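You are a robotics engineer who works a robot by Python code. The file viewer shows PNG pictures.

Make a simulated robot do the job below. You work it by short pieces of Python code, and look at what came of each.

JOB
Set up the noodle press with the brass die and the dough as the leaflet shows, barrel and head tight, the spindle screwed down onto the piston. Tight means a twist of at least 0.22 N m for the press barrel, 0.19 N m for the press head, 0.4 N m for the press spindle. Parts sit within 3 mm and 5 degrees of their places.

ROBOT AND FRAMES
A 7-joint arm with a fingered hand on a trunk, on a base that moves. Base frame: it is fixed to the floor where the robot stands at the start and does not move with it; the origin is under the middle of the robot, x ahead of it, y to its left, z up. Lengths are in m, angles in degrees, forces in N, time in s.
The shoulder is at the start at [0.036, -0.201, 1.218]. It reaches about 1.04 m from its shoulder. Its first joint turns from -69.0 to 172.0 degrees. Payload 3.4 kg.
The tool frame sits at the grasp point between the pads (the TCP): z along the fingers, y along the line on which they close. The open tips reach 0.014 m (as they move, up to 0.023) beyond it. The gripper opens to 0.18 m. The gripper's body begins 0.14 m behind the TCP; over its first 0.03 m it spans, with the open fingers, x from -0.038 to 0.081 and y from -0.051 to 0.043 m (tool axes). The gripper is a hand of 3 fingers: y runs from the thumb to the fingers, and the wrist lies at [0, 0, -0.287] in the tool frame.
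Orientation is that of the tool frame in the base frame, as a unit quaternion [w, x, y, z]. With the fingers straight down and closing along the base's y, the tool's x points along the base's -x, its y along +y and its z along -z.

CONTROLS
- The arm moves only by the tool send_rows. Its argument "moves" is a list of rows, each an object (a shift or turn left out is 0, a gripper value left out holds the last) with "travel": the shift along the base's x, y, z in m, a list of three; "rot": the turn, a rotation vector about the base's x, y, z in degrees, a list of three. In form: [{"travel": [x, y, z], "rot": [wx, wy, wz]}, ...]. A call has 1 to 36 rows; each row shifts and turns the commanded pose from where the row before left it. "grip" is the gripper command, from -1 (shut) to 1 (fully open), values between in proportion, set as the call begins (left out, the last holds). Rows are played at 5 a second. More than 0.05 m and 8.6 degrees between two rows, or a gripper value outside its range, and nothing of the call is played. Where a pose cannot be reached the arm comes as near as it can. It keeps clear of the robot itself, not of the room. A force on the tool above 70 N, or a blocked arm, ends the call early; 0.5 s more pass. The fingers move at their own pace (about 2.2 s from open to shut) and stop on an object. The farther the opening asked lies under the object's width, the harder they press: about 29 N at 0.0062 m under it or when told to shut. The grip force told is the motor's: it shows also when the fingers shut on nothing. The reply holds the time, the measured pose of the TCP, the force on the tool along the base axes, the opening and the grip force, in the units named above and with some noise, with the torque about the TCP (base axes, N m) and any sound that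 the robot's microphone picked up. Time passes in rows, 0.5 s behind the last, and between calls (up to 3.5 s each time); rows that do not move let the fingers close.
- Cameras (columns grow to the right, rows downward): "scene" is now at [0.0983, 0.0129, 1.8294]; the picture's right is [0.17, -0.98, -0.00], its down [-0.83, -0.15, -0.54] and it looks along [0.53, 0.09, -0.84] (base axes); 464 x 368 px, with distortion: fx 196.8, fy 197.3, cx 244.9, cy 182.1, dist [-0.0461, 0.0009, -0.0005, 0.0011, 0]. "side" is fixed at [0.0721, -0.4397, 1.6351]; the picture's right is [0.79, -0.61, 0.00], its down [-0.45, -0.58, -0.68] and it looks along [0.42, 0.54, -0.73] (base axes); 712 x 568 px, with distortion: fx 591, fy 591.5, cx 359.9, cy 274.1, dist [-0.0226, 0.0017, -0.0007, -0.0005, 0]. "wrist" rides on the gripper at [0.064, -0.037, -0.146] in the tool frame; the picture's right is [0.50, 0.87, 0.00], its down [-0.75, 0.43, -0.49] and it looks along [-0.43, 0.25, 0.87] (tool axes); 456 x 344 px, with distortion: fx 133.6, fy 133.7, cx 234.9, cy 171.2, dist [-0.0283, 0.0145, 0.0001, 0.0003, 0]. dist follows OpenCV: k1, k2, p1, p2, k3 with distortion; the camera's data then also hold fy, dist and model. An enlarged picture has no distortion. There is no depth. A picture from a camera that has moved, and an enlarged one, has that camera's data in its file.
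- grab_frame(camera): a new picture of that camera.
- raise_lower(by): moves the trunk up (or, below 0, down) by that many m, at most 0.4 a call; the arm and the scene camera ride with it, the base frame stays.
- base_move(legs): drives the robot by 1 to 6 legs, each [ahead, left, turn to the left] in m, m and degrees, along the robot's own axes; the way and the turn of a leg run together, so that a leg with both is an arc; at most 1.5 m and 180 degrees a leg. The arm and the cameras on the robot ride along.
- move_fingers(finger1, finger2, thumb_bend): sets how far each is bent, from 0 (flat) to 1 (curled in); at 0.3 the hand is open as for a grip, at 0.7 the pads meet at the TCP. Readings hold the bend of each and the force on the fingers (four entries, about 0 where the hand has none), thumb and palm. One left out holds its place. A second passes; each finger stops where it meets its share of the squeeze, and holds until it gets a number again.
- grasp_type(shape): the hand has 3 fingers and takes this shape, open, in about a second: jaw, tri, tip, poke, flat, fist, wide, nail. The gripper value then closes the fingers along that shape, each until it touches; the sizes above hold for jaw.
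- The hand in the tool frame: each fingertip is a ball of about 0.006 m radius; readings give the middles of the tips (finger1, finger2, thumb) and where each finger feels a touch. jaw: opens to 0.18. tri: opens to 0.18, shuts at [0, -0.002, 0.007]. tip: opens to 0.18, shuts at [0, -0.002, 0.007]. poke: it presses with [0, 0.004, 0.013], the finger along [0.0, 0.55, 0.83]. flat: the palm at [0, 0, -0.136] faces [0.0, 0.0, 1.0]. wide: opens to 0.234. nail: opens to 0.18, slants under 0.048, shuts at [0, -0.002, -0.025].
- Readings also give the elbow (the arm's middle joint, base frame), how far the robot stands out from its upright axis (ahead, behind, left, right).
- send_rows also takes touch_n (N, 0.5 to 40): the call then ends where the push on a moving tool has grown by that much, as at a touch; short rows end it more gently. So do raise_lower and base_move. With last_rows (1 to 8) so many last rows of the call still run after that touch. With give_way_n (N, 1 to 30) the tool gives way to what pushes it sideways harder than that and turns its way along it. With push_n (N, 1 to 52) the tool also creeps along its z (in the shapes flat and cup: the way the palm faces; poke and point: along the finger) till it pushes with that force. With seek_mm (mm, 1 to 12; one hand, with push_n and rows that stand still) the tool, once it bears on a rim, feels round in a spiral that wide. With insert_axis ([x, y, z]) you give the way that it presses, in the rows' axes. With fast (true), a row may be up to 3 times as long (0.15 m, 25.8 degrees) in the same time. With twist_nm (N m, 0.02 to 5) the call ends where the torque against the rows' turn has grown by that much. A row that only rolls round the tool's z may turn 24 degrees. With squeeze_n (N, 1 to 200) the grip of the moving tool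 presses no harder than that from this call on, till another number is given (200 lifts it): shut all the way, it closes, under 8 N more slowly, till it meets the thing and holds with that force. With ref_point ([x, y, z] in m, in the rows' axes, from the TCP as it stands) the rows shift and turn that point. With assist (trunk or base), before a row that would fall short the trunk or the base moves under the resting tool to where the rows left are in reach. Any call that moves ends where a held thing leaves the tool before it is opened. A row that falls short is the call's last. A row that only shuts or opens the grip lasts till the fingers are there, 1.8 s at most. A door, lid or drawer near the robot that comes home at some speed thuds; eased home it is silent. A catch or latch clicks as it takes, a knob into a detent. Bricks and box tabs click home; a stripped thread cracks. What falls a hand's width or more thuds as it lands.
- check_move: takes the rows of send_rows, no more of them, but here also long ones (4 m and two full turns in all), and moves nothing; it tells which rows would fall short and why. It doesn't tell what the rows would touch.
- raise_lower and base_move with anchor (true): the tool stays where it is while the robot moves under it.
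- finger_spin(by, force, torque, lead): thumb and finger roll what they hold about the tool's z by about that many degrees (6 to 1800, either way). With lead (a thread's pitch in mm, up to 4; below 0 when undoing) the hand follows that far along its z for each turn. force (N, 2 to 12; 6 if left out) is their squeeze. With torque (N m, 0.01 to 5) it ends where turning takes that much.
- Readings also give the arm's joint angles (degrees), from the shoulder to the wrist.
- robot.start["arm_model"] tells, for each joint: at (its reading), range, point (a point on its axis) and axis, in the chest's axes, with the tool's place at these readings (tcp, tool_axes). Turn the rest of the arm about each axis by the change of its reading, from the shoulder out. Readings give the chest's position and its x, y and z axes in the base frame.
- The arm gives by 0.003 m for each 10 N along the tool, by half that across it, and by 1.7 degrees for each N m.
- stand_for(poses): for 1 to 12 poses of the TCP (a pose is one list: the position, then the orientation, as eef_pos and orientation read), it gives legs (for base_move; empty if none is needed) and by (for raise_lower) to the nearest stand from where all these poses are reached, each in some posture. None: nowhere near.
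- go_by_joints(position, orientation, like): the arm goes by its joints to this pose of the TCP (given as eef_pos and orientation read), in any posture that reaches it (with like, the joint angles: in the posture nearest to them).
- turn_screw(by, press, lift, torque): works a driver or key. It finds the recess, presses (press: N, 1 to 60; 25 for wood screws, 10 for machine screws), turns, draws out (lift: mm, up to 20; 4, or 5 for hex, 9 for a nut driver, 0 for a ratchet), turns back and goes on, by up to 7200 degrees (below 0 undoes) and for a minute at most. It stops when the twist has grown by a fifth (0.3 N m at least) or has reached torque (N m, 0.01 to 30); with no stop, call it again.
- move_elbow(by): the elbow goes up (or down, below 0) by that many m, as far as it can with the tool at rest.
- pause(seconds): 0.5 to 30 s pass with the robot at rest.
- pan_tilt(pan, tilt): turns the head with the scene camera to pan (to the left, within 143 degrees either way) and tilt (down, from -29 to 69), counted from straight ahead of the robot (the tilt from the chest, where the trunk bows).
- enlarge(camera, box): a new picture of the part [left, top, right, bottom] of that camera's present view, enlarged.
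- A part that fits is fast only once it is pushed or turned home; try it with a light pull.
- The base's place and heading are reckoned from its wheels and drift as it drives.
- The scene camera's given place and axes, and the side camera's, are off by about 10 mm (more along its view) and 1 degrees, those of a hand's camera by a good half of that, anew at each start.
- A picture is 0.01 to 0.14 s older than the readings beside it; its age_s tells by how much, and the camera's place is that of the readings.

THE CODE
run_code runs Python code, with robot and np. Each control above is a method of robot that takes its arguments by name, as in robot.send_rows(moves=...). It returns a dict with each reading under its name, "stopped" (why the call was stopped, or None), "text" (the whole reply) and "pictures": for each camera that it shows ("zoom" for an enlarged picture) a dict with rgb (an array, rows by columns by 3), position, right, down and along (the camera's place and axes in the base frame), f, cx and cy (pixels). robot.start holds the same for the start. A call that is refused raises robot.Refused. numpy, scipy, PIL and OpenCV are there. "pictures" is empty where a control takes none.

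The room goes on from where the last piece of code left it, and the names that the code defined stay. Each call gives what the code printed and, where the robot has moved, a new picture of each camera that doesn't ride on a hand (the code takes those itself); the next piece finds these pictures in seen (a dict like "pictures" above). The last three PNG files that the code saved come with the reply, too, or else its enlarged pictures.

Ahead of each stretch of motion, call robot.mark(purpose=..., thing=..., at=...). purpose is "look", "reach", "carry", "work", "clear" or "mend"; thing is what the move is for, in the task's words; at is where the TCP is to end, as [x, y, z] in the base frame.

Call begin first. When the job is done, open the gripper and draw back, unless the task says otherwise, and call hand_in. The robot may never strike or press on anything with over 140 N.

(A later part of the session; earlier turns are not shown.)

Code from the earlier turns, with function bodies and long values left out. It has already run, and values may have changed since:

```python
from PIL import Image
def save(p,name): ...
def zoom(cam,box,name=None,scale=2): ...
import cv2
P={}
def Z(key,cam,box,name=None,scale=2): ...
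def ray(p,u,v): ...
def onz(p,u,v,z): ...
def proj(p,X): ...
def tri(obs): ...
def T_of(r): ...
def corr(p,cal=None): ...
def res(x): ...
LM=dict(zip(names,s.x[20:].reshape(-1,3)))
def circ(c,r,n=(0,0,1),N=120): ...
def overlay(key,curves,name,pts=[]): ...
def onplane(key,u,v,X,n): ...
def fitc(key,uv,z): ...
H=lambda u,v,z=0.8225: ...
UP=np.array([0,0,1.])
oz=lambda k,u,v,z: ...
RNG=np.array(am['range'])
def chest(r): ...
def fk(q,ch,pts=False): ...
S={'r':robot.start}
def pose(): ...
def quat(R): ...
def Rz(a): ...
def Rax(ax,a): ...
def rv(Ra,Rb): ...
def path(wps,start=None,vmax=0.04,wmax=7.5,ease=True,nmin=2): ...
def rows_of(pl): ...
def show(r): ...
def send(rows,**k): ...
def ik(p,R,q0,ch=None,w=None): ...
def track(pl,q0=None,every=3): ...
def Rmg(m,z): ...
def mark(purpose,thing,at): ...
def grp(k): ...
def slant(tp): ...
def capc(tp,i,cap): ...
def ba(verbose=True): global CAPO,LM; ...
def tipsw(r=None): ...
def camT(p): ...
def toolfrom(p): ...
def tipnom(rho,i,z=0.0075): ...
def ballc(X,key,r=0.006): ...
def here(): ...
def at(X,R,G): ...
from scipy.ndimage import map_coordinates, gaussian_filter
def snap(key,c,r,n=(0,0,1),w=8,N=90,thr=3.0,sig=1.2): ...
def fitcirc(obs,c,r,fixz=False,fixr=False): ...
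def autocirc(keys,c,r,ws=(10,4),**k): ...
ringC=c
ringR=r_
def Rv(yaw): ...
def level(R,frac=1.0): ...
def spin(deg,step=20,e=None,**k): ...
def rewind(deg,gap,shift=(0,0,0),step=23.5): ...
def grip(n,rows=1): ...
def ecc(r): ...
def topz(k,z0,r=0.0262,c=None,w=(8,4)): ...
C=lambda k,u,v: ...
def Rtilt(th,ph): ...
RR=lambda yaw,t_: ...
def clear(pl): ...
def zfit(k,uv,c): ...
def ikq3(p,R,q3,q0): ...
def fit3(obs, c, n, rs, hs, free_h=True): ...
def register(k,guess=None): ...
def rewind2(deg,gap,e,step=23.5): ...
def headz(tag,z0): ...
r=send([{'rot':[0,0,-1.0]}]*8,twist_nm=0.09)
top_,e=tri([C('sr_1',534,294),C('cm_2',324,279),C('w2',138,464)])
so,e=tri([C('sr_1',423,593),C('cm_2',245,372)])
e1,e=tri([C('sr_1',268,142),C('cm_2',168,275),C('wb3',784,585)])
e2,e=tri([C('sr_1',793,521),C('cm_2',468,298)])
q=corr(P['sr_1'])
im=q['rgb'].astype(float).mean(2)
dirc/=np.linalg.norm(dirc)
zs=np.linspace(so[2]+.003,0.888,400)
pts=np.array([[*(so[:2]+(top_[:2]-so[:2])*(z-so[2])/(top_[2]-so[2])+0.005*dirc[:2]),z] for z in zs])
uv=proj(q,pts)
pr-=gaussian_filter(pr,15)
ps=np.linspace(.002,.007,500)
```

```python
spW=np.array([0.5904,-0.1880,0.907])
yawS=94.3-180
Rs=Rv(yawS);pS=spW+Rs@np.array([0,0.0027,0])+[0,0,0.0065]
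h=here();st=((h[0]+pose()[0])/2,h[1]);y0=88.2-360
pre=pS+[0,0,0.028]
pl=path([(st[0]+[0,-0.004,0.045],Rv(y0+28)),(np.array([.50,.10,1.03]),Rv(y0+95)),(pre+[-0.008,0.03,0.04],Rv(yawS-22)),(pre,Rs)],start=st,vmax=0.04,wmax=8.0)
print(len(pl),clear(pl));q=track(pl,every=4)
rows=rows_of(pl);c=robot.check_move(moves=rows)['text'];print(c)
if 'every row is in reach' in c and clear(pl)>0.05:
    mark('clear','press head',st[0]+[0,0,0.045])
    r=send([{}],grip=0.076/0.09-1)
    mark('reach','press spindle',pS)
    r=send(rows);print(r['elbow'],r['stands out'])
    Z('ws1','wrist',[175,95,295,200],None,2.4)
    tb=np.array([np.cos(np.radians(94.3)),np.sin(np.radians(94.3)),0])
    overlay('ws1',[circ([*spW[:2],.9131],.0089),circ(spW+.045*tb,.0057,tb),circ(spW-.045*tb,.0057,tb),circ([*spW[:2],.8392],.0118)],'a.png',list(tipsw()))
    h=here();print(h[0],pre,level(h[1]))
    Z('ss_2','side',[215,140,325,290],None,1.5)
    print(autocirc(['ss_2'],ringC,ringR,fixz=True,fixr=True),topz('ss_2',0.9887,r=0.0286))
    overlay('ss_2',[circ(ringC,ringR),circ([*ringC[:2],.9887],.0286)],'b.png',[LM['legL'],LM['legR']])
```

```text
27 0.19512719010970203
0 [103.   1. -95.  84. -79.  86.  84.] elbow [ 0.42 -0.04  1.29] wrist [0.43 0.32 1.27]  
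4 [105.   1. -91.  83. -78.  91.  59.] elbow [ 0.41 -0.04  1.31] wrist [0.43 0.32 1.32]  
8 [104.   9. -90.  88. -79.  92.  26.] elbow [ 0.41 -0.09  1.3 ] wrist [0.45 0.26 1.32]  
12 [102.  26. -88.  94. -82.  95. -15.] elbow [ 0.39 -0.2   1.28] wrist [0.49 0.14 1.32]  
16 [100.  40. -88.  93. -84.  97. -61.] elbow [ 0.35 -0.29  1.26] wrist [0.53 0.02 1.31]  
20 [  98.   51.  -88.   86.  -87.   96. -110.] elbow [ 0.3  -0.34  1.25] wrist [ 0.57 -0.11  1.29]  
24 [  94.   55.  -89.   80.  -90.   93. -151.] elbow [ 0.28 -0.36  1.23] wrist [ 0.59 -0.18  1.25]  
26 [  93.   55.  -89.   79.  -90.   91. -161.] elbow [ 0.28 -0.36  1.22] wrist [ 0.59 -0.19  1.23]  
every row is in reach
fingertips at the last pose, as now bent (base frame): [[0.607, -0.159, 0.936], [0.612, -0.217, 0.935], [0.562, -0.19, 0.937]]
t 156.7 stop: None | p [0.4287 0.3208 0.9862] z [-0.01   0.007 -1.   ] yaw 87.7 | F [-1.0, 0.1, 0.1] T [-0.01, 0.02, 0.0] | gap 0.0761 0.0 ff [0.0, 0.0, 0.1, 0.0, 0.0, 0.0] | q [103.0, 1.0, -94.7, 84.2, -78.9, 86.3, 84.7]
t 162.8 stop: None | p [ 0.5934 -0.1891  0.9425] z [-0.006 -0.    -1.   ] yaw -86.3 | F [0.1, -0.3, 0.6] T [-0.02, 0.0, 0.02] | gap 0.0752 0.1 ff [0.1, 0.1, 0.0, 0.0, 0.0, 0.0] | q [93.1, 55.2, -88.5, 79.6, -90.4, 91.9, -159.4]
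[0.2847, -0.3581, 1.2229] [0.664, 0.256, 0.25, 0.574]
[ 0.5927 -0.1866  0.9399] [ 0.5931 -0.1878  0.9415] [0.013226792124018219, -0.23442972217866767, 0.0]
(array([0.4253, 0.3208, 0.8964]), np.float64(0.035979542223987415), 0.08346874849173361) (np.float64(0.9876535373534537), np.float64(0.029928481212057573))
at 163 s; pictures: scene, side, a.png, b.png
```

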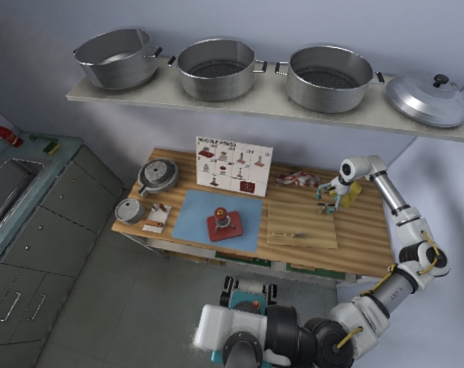

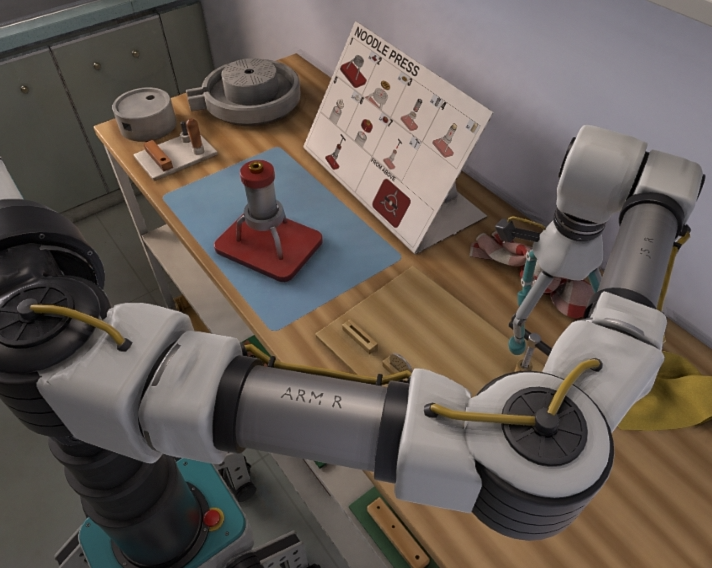

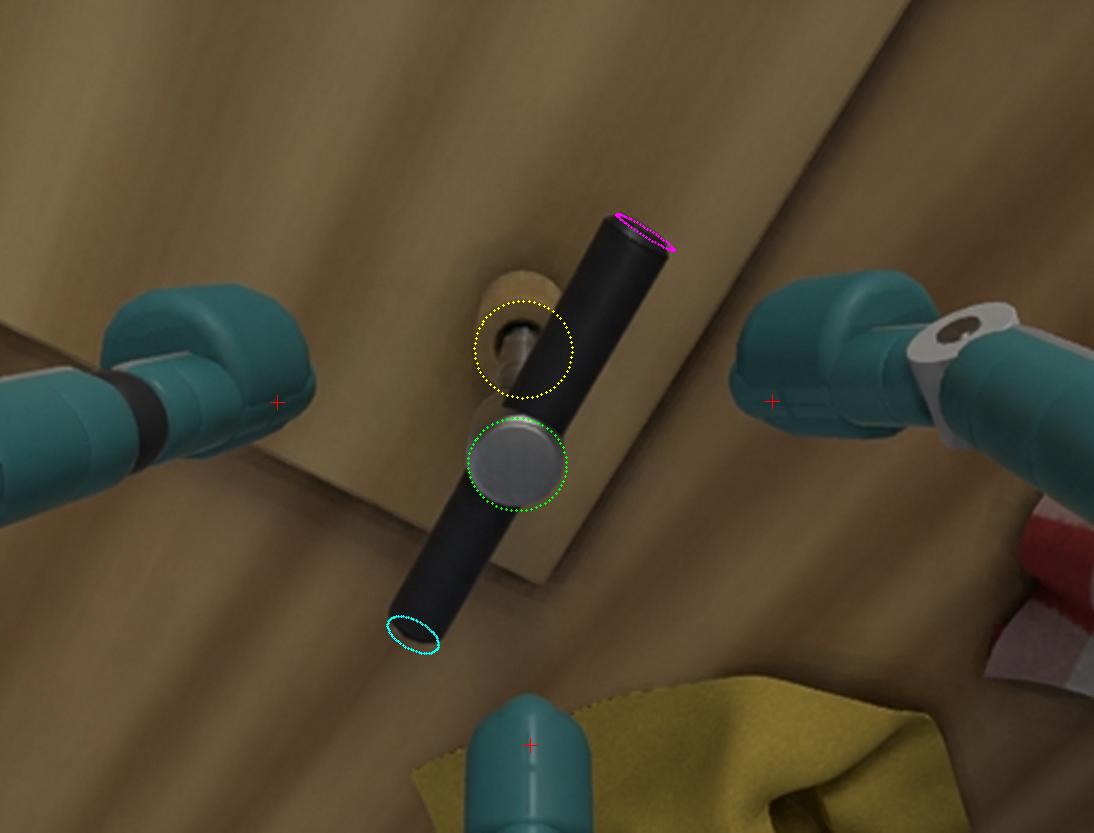

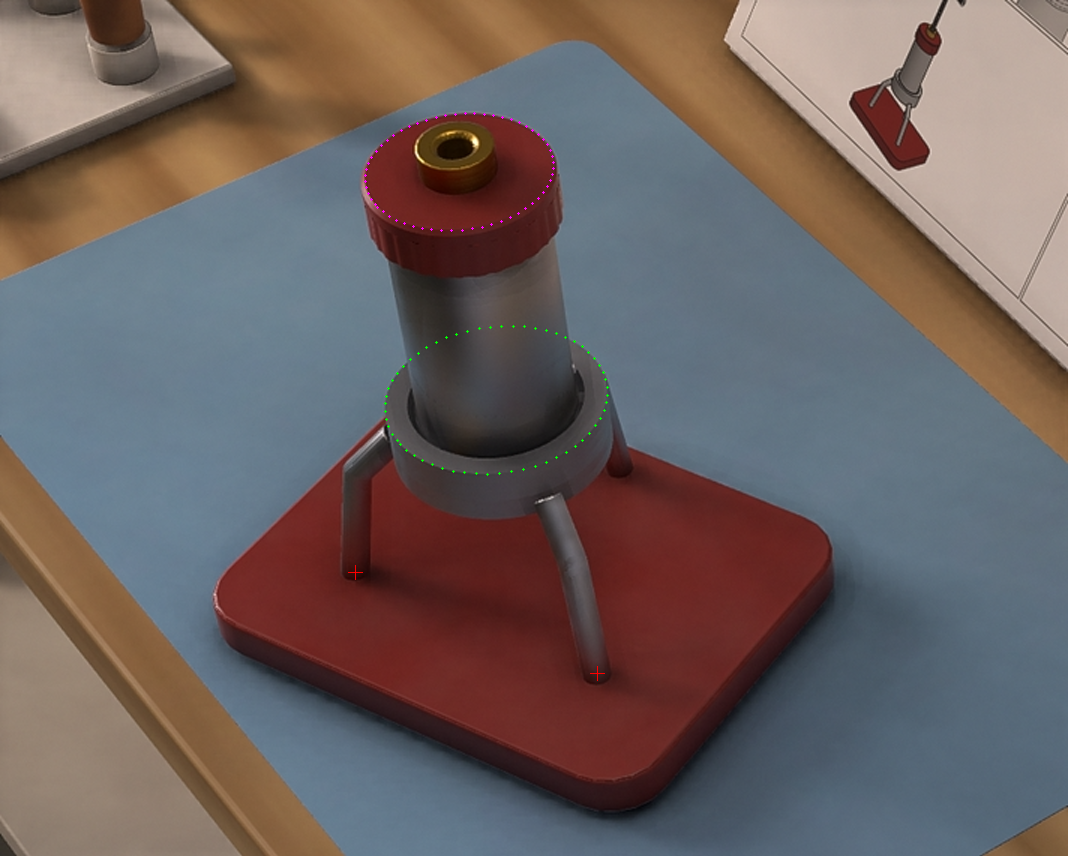

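```python
w=robot.grab_frame(camera='wrist')['pictures']['wrist']
Image.fromarray(cv2.resize(w['rgb'],None,fx=2,fy=2,interpolation=cv2.INTER_CUBIC)).save('a.png')
s=robot.grab_frame(camera='scene')['pictures']['scene']
Image.fromarray(cv2.resize(s['rgb'],None,fx=2,fy=2,interpolation=cv2.INTER_CUBIC)).save('b.png')
s=robot.grab_frame(camera='side')['pictures']['side']
Image.fromarray(s['rgb']).save('c.png')
print(S['r']['text'])
print(RNG)
```

```text
time_s: 162.8
eef_pos: [0.5934, -0.1891, 0.9425]
orientation: [-0.002, 0.684, 0.73, -0.002]
ft_force: [0.1, -0.3, 0.6]
wrist_torque: [-0.02, 0.0, 0.02]
finger_gap: 0.0752
gripper_force: 0.1
shape: jaw
bend: [0.53, 0.53, 0.53]
finger forces: [0.1, 0.1, 0.0, 0.0, 0.0, 0.0]
fingertips: [[0.038, 0.022, 0.0067], [-0.0381, 0.0221, 0.0078], [-0.0001, -0.0439, 0.0083]]
joint angles: [93.1, 55.2, -88.5, 79.6, -90.4, 91.9, -159.4]
elbow: [0.2847, -0.3581, 1.2229]
joints allow a turn about the tool's z of: [330.0, -10.0]
trunk travel left (down, up): [-0.331, 0.212]
robot x, y, heading: [-0.0026, 0.1423, -0.2]
stands out: [0.664, 0.256, 0.25, 0.574]
chest position: [0.0188, 0.1337, 1.222]
chest axes: [[0.9986, -0.0004, -0.053], [0.0007, 1.0, 0.0052], [0.053, -0.0052, 0.9986]]
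head pan, tilt: [10.0, 57.1]
[[ -66.  170.]
 [ -23.  147.]
 [-147.  147.]
 [   2.  144.]
 [-164.  164.]
 [-115.  115.]
 [-172.  172.]]
at 163 s; pictures: a.png, b.png, c.png
```

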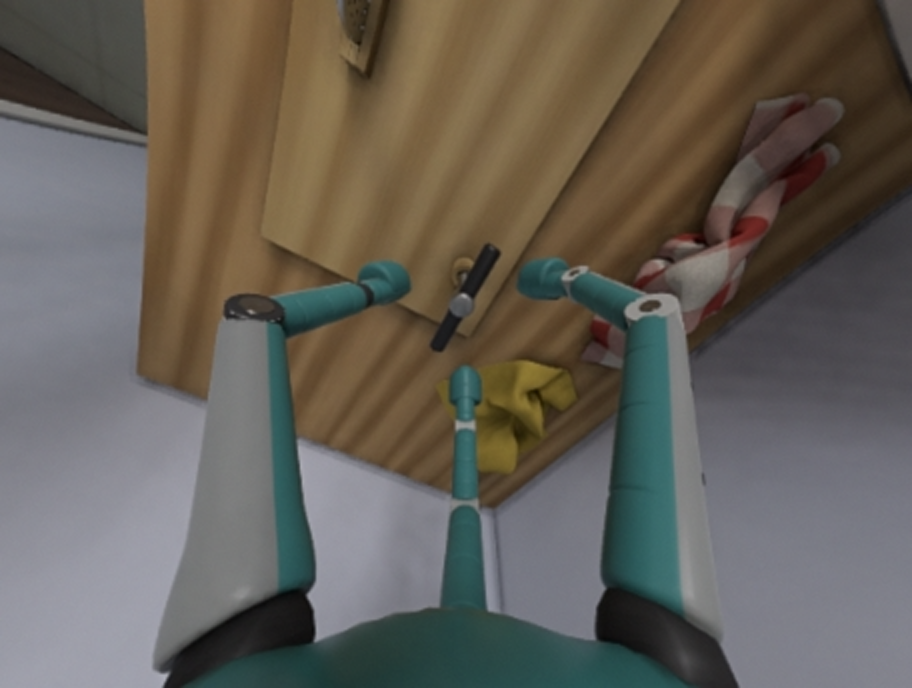

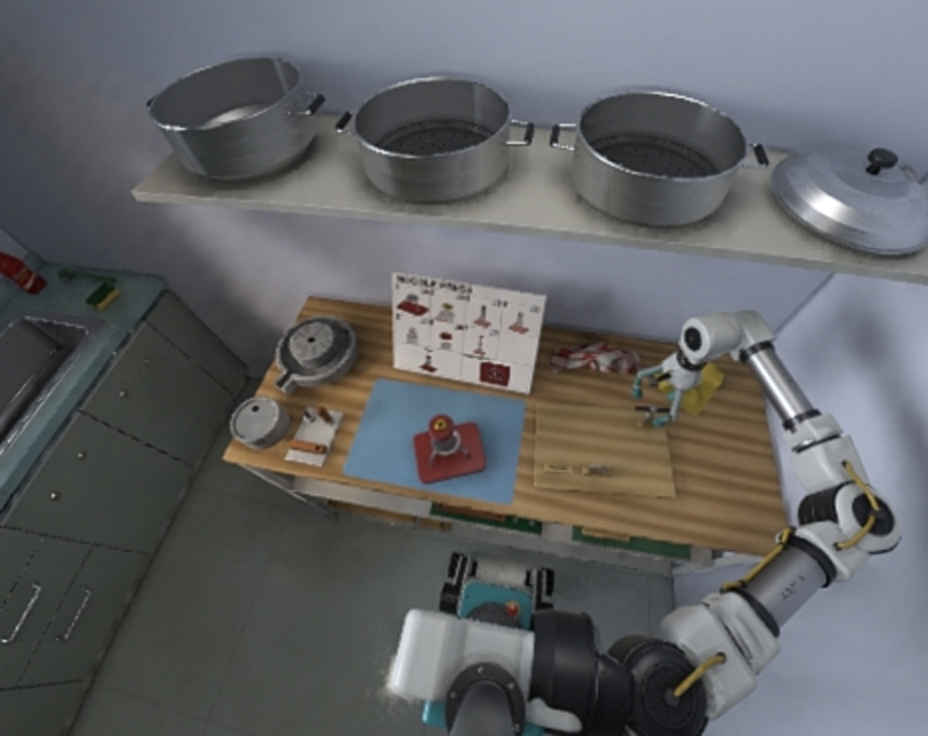

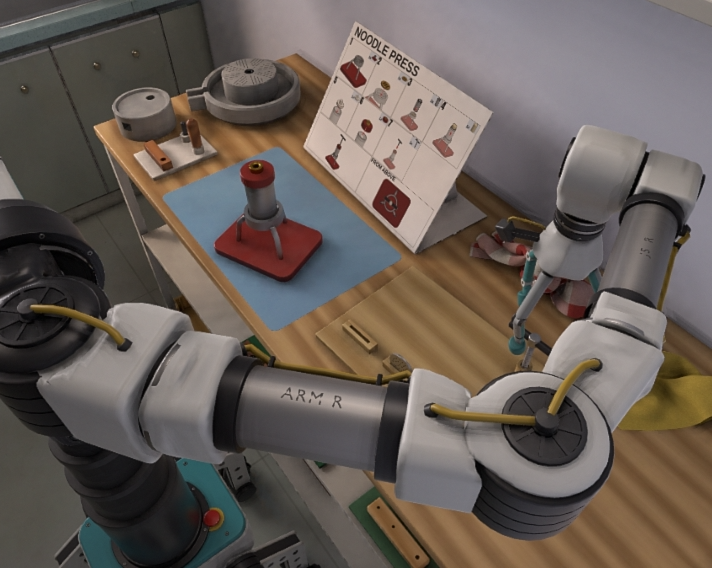

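```python
mark('reach','press spindle',pS)
p0,R0=pose()
cur=np.array([0.5931,-0.1878,0.9412])
pl=[(cur,R0)]+path([(pS,Rs)],start=(cur,R0),vmax=0.009)
r=send(rows_of(pl),grip=0.056/0.09-1,touch_n=4)
print(here())
Z('w','wrist',[185,100,285,200],None,2)
u=Rs[:,0]
cv=[circ(spW+[0,0,0.0071],0.009),np.array([spW+u*t+[0,0,0.00575] for t in np.linspace(-.045,.045,100)])]
overlay('w',cv,'a.png')
print(tipsw())
```

```text
t 165.4 stop: None | p [ 0.5929 -0.1867  0.915 ] z [ 0.003  0.    -1.   ] yaw -85.8 | F [0.2, 0.2, 0.9] T [0.04, -0.01, -0.01] | gap 0.0546 0.0 ff [0.0, 0.0, 0.0, 0.0, 0.0, 0.1] | q [91.6, 55.5, -90.5, 80.1, -90.7, 88.2, -159.7]
(array([ 0.593 , -0.1868,  0.9142]), array([[-0.0735,  0.9973,  0.0044],
       [ 0.9973,  0.0735,  0.0016],
       [ 0.0013,  0.0045, -1.    ]]))
[[ 0.6078 -0.1571  0.9075]
 [ 0.612  -0.2143  0.9075]
 [ 0.5585 -0.1886  0.9077]]
at 165 s; pictures: scene, side, a.png
```

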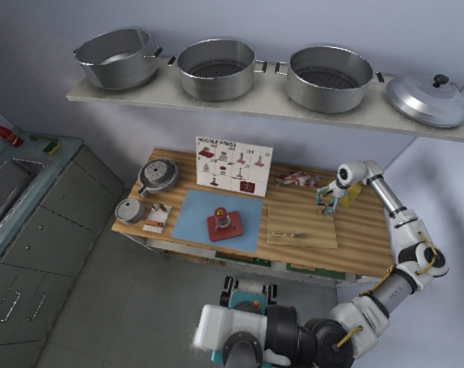

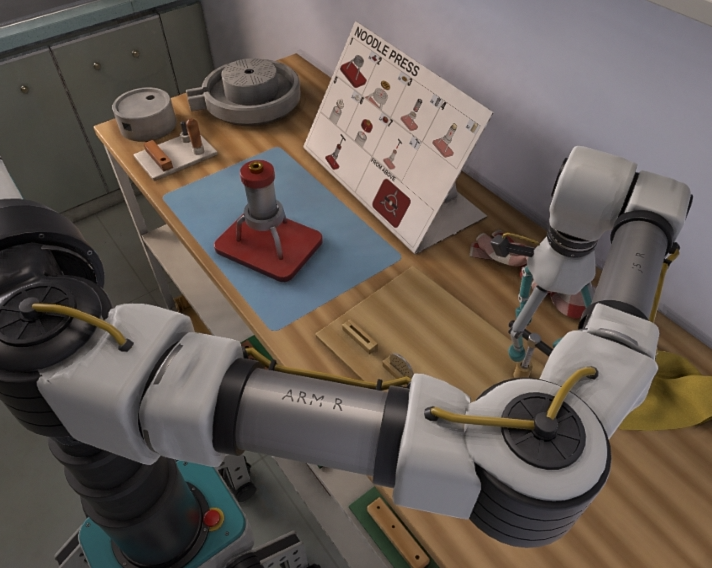

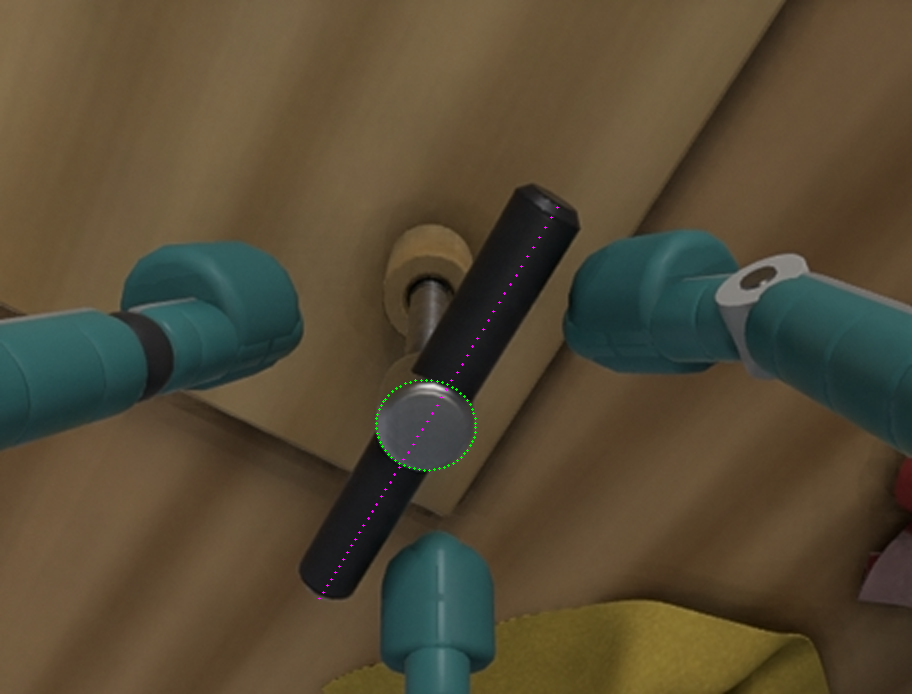

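```python
r=grip(20)
print(r['text'])
print(here())
Z('w','wrist',[185,100,285,200],None,2)
overlay('w',cv,'a.png')
print(tipsw())
```

```text
t 167.3 stop: None | p [ 0.5929 -0.1871  0.9149] z [ 0.003  0.    -1.   ] yaw -85.8 | F [0.0, 0.5, 0.5] T [0.0, 0.0, -0.01] | gap 0.0173 0.0 ff [1.5, 0.1, 0.1, 0.0, 1.5, 0.0] | q [91.7, 55.6, -90.5, 80.1, -90.7, 88.2, -159.7]
[[0.01, 0.0072, 0.008], [-0.0132, 0.008, 0.0081], [0.0003, -0.0186, 0.0086]]
time_s: 167.3
eef_pos: [0.5929, -0.1871, 0.9149]
orientation: [0.001, 0.681, 0.733, 0.001]
ft_force: [0.0, 0.5, 0.5]
mean force: [0.18, 0.0, 0.16]
wrist_torque: [0.0, 0.0, -0.01]
finger_gap: 0.0173
gripper_force: 0.0
shape: jaw
bend: [0.68, 0.66, 0.65]
finger forces: [1.5, 0.1, 0.1, 0.0, 1.5, 0.0]
fingertips: [[0.01, 0.0072, 0.008], [-0.0132, 0.008, 0.0081], [0.0003, -0.0186, 0.0086]]
touch: [[0.0101, 0.0021, 0.0075], -, [0.0009, -0.0148, 0.0085]]
joint angles: [91.7, 55.6, -90.5, 80.1, -90.7, 88.2, -159.7]
elbow: [0.278, -0.362, 1.2189]
joints allow a turn about the tool's z of: [330.0, -10.0]
trunk travel left (down, up): [-0.331, 0.212]
robot x, y, heading: [-0.0026, 0.1423, -0.2]
stands out: [0.662, 0.256, 0.25, 0.575]
chest position: [0.0187, 0.1337, 1.2224]
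chest axes: [[0.9986, -0.0004, -0.0527], [0.0006, 1.0, 0.0052], [0.0527, -0.0052, 0.9986]]
head pan, tilt: [10.0, 57.1]
(array([ 0.593 , -0.1872,  0.9142]), array([[-0.0732,  0.9973,  0.0041],
       [ 0.9973,  0.0732,  0.0018],
       [ 0.0015,  0.0042, -1.    ]]))
[[ 0.5994 -0.1766  0.9069]
 [ 0.6019 -0.1997  0.9068]
 [ 0.5744 -0.1882  0.9062]]
at 167 s; pictures: scene, side, a.png
```

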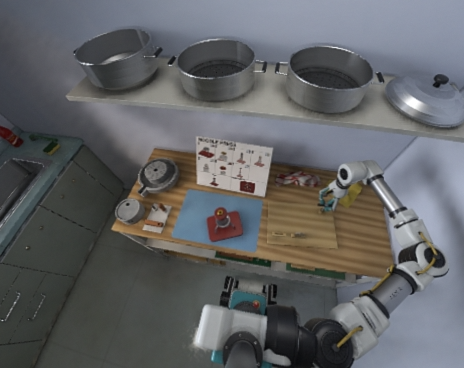

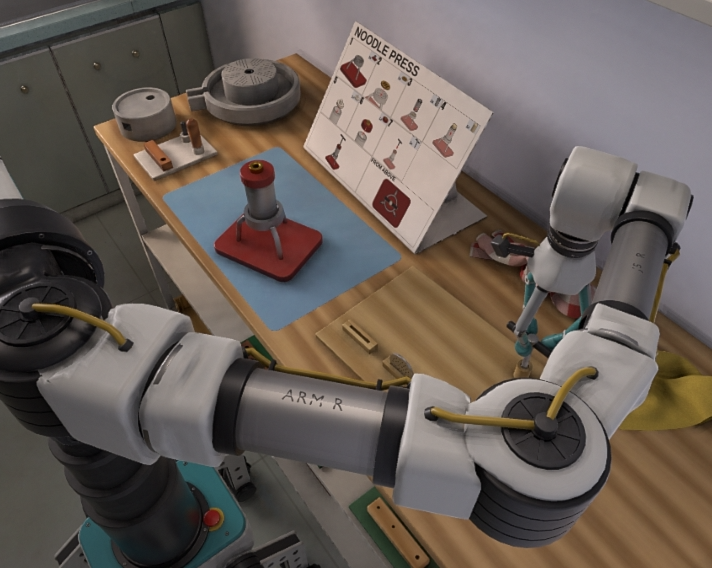

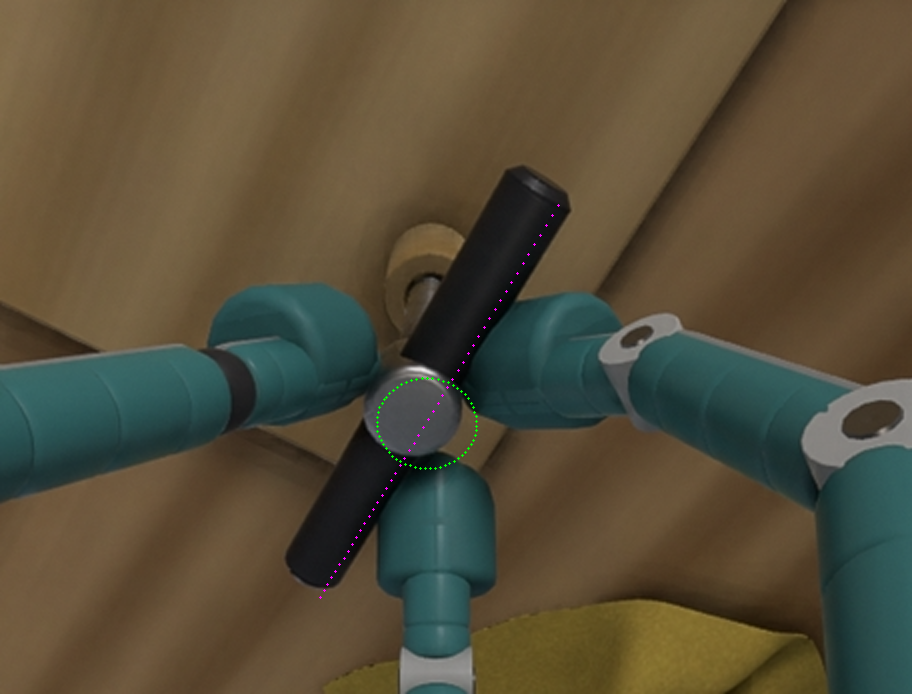

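```python
r=send([{}]*2)
print(r['text'])
Z('w','wrist',[185,100,285,200],None,2)
overlay('w',cv,'a.png')
print(tipsw())
```

```text
t 168.1 stop: None | p [ 0.5929 -0.187   0.9145] z [ 0.003  0.    -1.   ] yaw -85.8 | F [-0.9, 0.3, -0.5] T [-0.04, 0.01, 0.01] | gap 0.015 14.0 ff [12.0, 11.1, 0.0, 0.1, 15.3, 0.1] | q [91.6, 55.6, -90.5, 80.1, -90.7, 88.2, -159.7]
time_s: 168.1
eef_pos: [0.5929, -0.187, 0.9145]
orientation: [0.001, 0.681, 0.733, 0.001]
ft_force: [-0.9, 0.3, -0.5]
mean force: [-0.07, 0.14, 0.16]
wrist_torque: [-0.04, 0.01, 0.01]
finger_gap: 0.015
gripper_force: 14.0
shape: jaw
bend: [0.7, 0.69, 0.65]
finger forces: [12.0, 11.1, 0.0, 0.1, 15.3, 0.1]
fingertips: [[0.0032, 0.0053, 0.0063], [-0.008, 0.0055, 0.0064], [0.0004, -0.0174, 0.0063]]
touch: [[0.0017, 0.0023, 0.0073], [-0.0056, 0.0037, 0.0056], [-0.0009, -0.0143, 0.0072]]
joint angles: [91.6, 55.6, -90.5, 80.1, -90.7, 88.2, -159.7]
elbow: [0.278, -0.362, 1.2189]
joints allow a turn about the tool's z of: [330.0, -10.0]
trunk travel left (down, up): [-0.331, 0.212]
robot x, y, heading: [-0.0026, 0.1423, -0.2]
stands out: [0.662, 0.256, 0.25, 0.575]
chest position: [0.0187, 0.1336, 1.2224]
chest axes: [[0.9986, -0.0004, -0.0528], [0.0006, 1.0, 0.0052], [0.0528, -0.0052, 0.9986]]
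head pan, tilt: [10.0, 57.1]
[[ 0.598  -0.1834  0.9082]
 [ 0.599  -0.1946  0.9081]
 [ 0.5755 -0.1879  0.9082]]
at 168 s; pictures: scene, side, a.png
```

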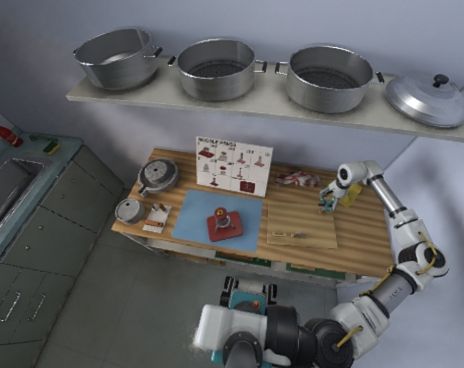

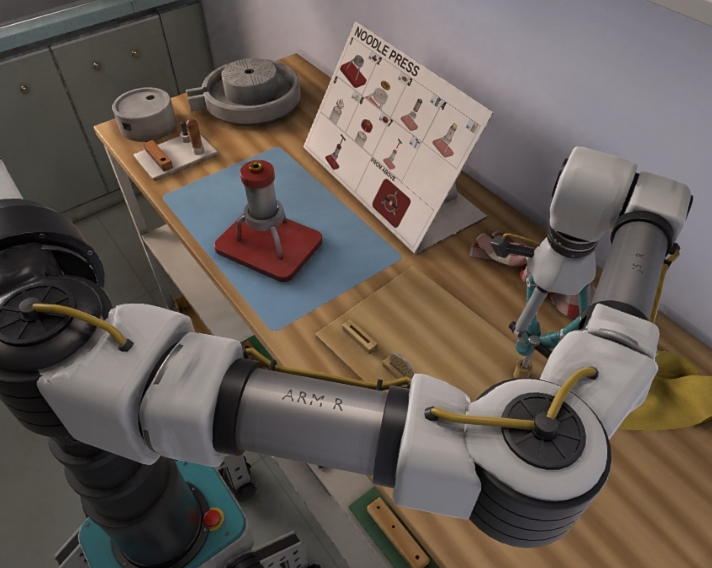

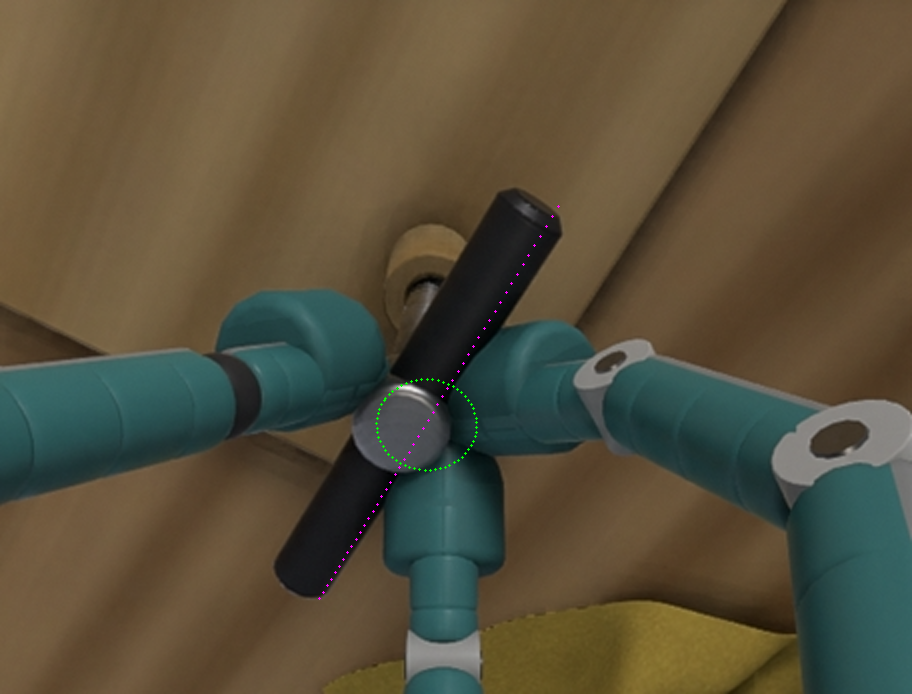

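```python
Z('sd','side',[490,310,560,385],'b.png',2)
Z('sc','scene',[308,190,345,222],'c.png',2)
Z('w','wrist',[205,125,255,180],'a.png',2)
for k in ['sd','sc','w']: print(k,P[k]['rgb'].shape,P[k]['f'],P[k]['position'])
```

```text
sd (1142, 1424, 3) 8952.6 [ 0.0721 -0.4397  1.6351]
sc (748, 928, 3) 4531.0 [0.0973 0.1435 1.8334]
w (694, 912, 3) 1679.0 [ 0.5509 -0.1263  1.0596]
at 168 s; pictures: b.png, c.png, a.png
```

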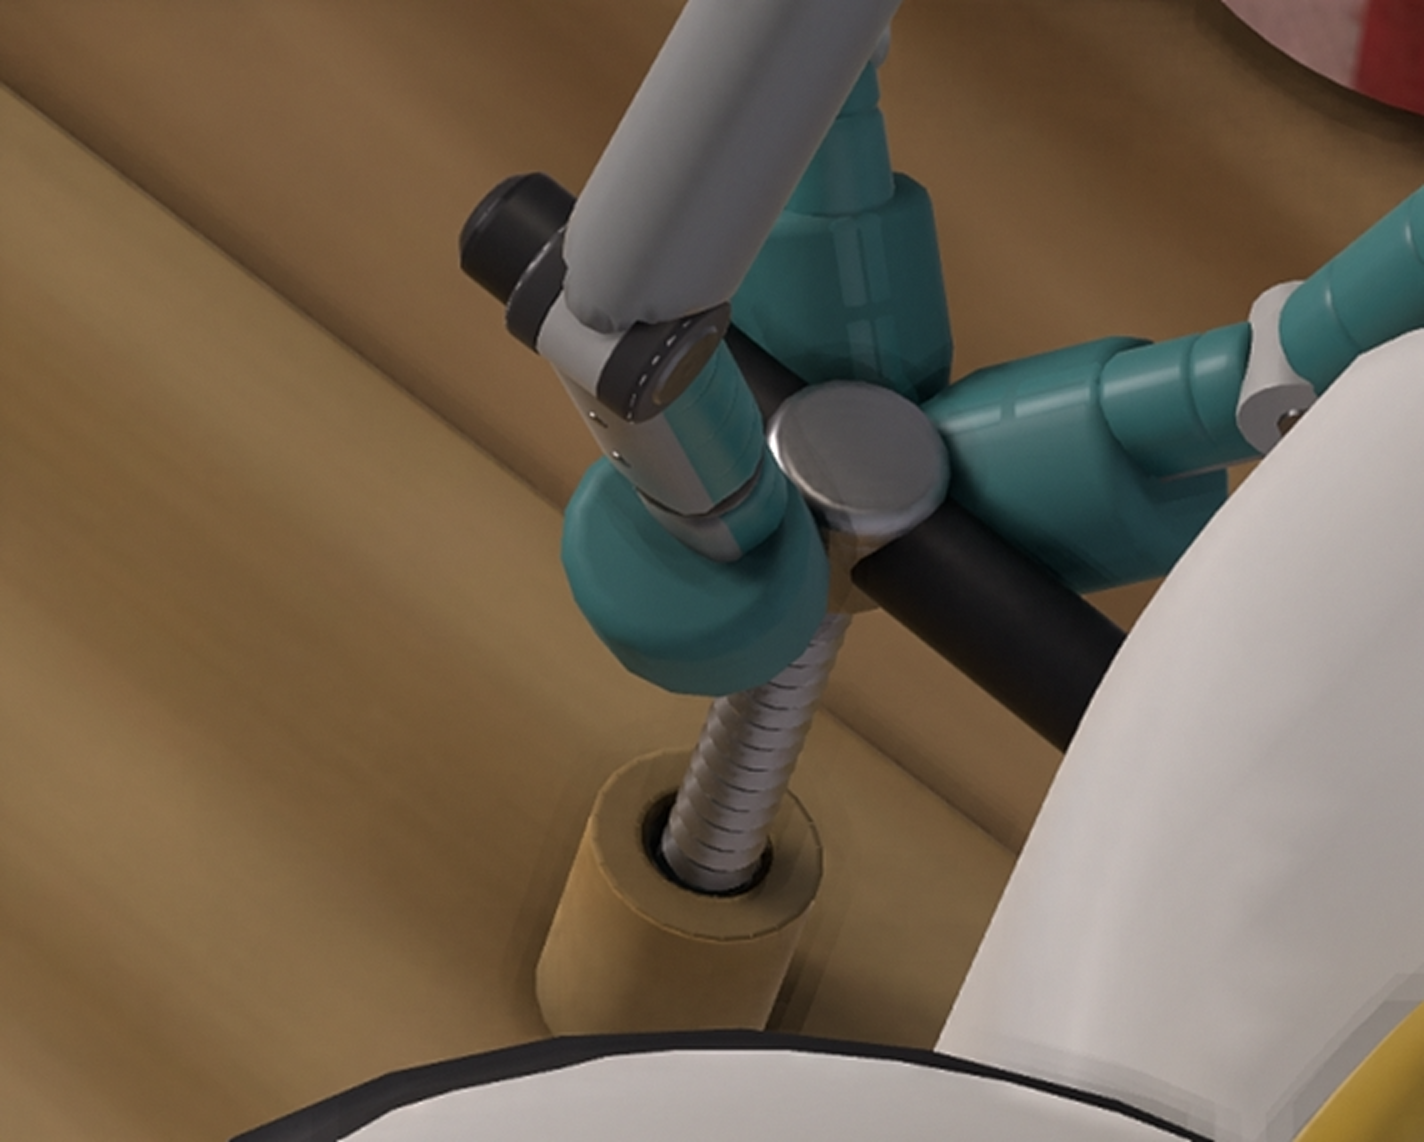

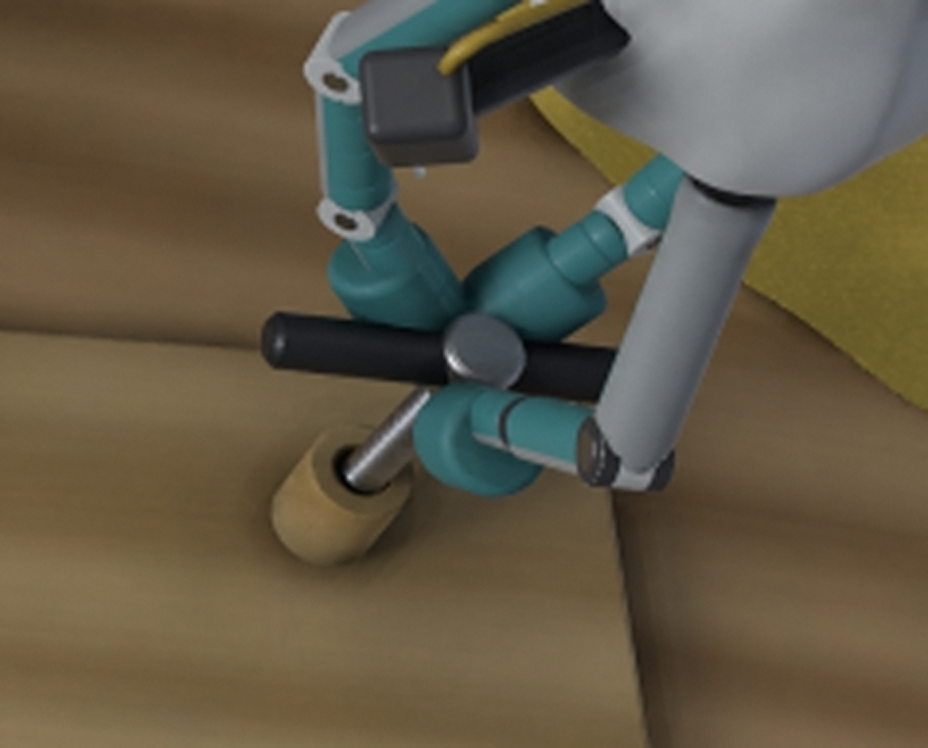

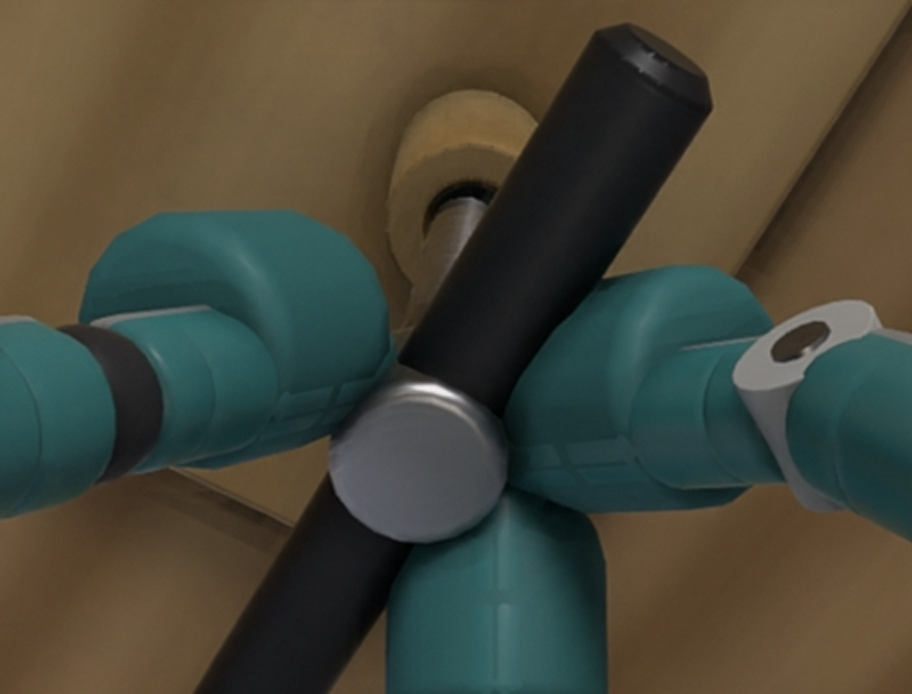

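```python
hub,e=tri([C('sd',859,458),C('sc',485,350),C('w',419,462)]);print(hub,e)
for k,uv in [('sd',(859,458)),('sc',(485,350)),('w',(419,462))]: print(k,'hub',oz(k,*uv,0.9141))
for k,uv in [('sd',(706,845)),('sc',(362,468))]: print(k,'socket',oz(k,*uv,0.839))
for k,uv in [('sd',(716,848)),('sc',(368,470))]: print(k,'shaft',oz(k,*uv,0.839))
a=autocirc(['w'],oz('w',419,462,0.9141),0.009,fixz=True,ws=(10,4));print(a)
so=oz('sd',706,845,0.839)
overlay('w',[circ(so,0.0115),circ(so,0.0065),circ(a[0],a[1])],'a.png')
overlay('sd',[circ(so,0.0115),circ(so,0.0065),circ(a[0],a[1]),circ(so-[0,0,0.0305],0.0115)],'b.png')
overlay('sc',[circ(so,0.0115),circ(so,0.0065),circ(a[0],a[1]),circ(so-[0,0,0.0305],0.0115)],'c.png')
```

```text
[ 0.587  -0.1916  0.913 ] [0.0002, 0.0004, 0.0003]
sd hub [ 0.586  -0.1918  0.9141]
sc hub [ 0.5864 -0.1916  0.9141]
w hub [ 0.587  -0.1909  0.9141]
sd socket [ 0.59   -0.1891  0.839 ]
sc socket [ 0.5908 -0.1889  0.839 ]
sd shaft [ 0.5905 -0.19    0.839 ]
sc shaft [ 0.5905 -0.1902  0.839 ]
(array([ 0.587 , -0.1913,  0.9141]), np.float64(0.008665548666383789), 0.0684092673590049)
at 168 s; pictures: a.png, b.png, c.png
```

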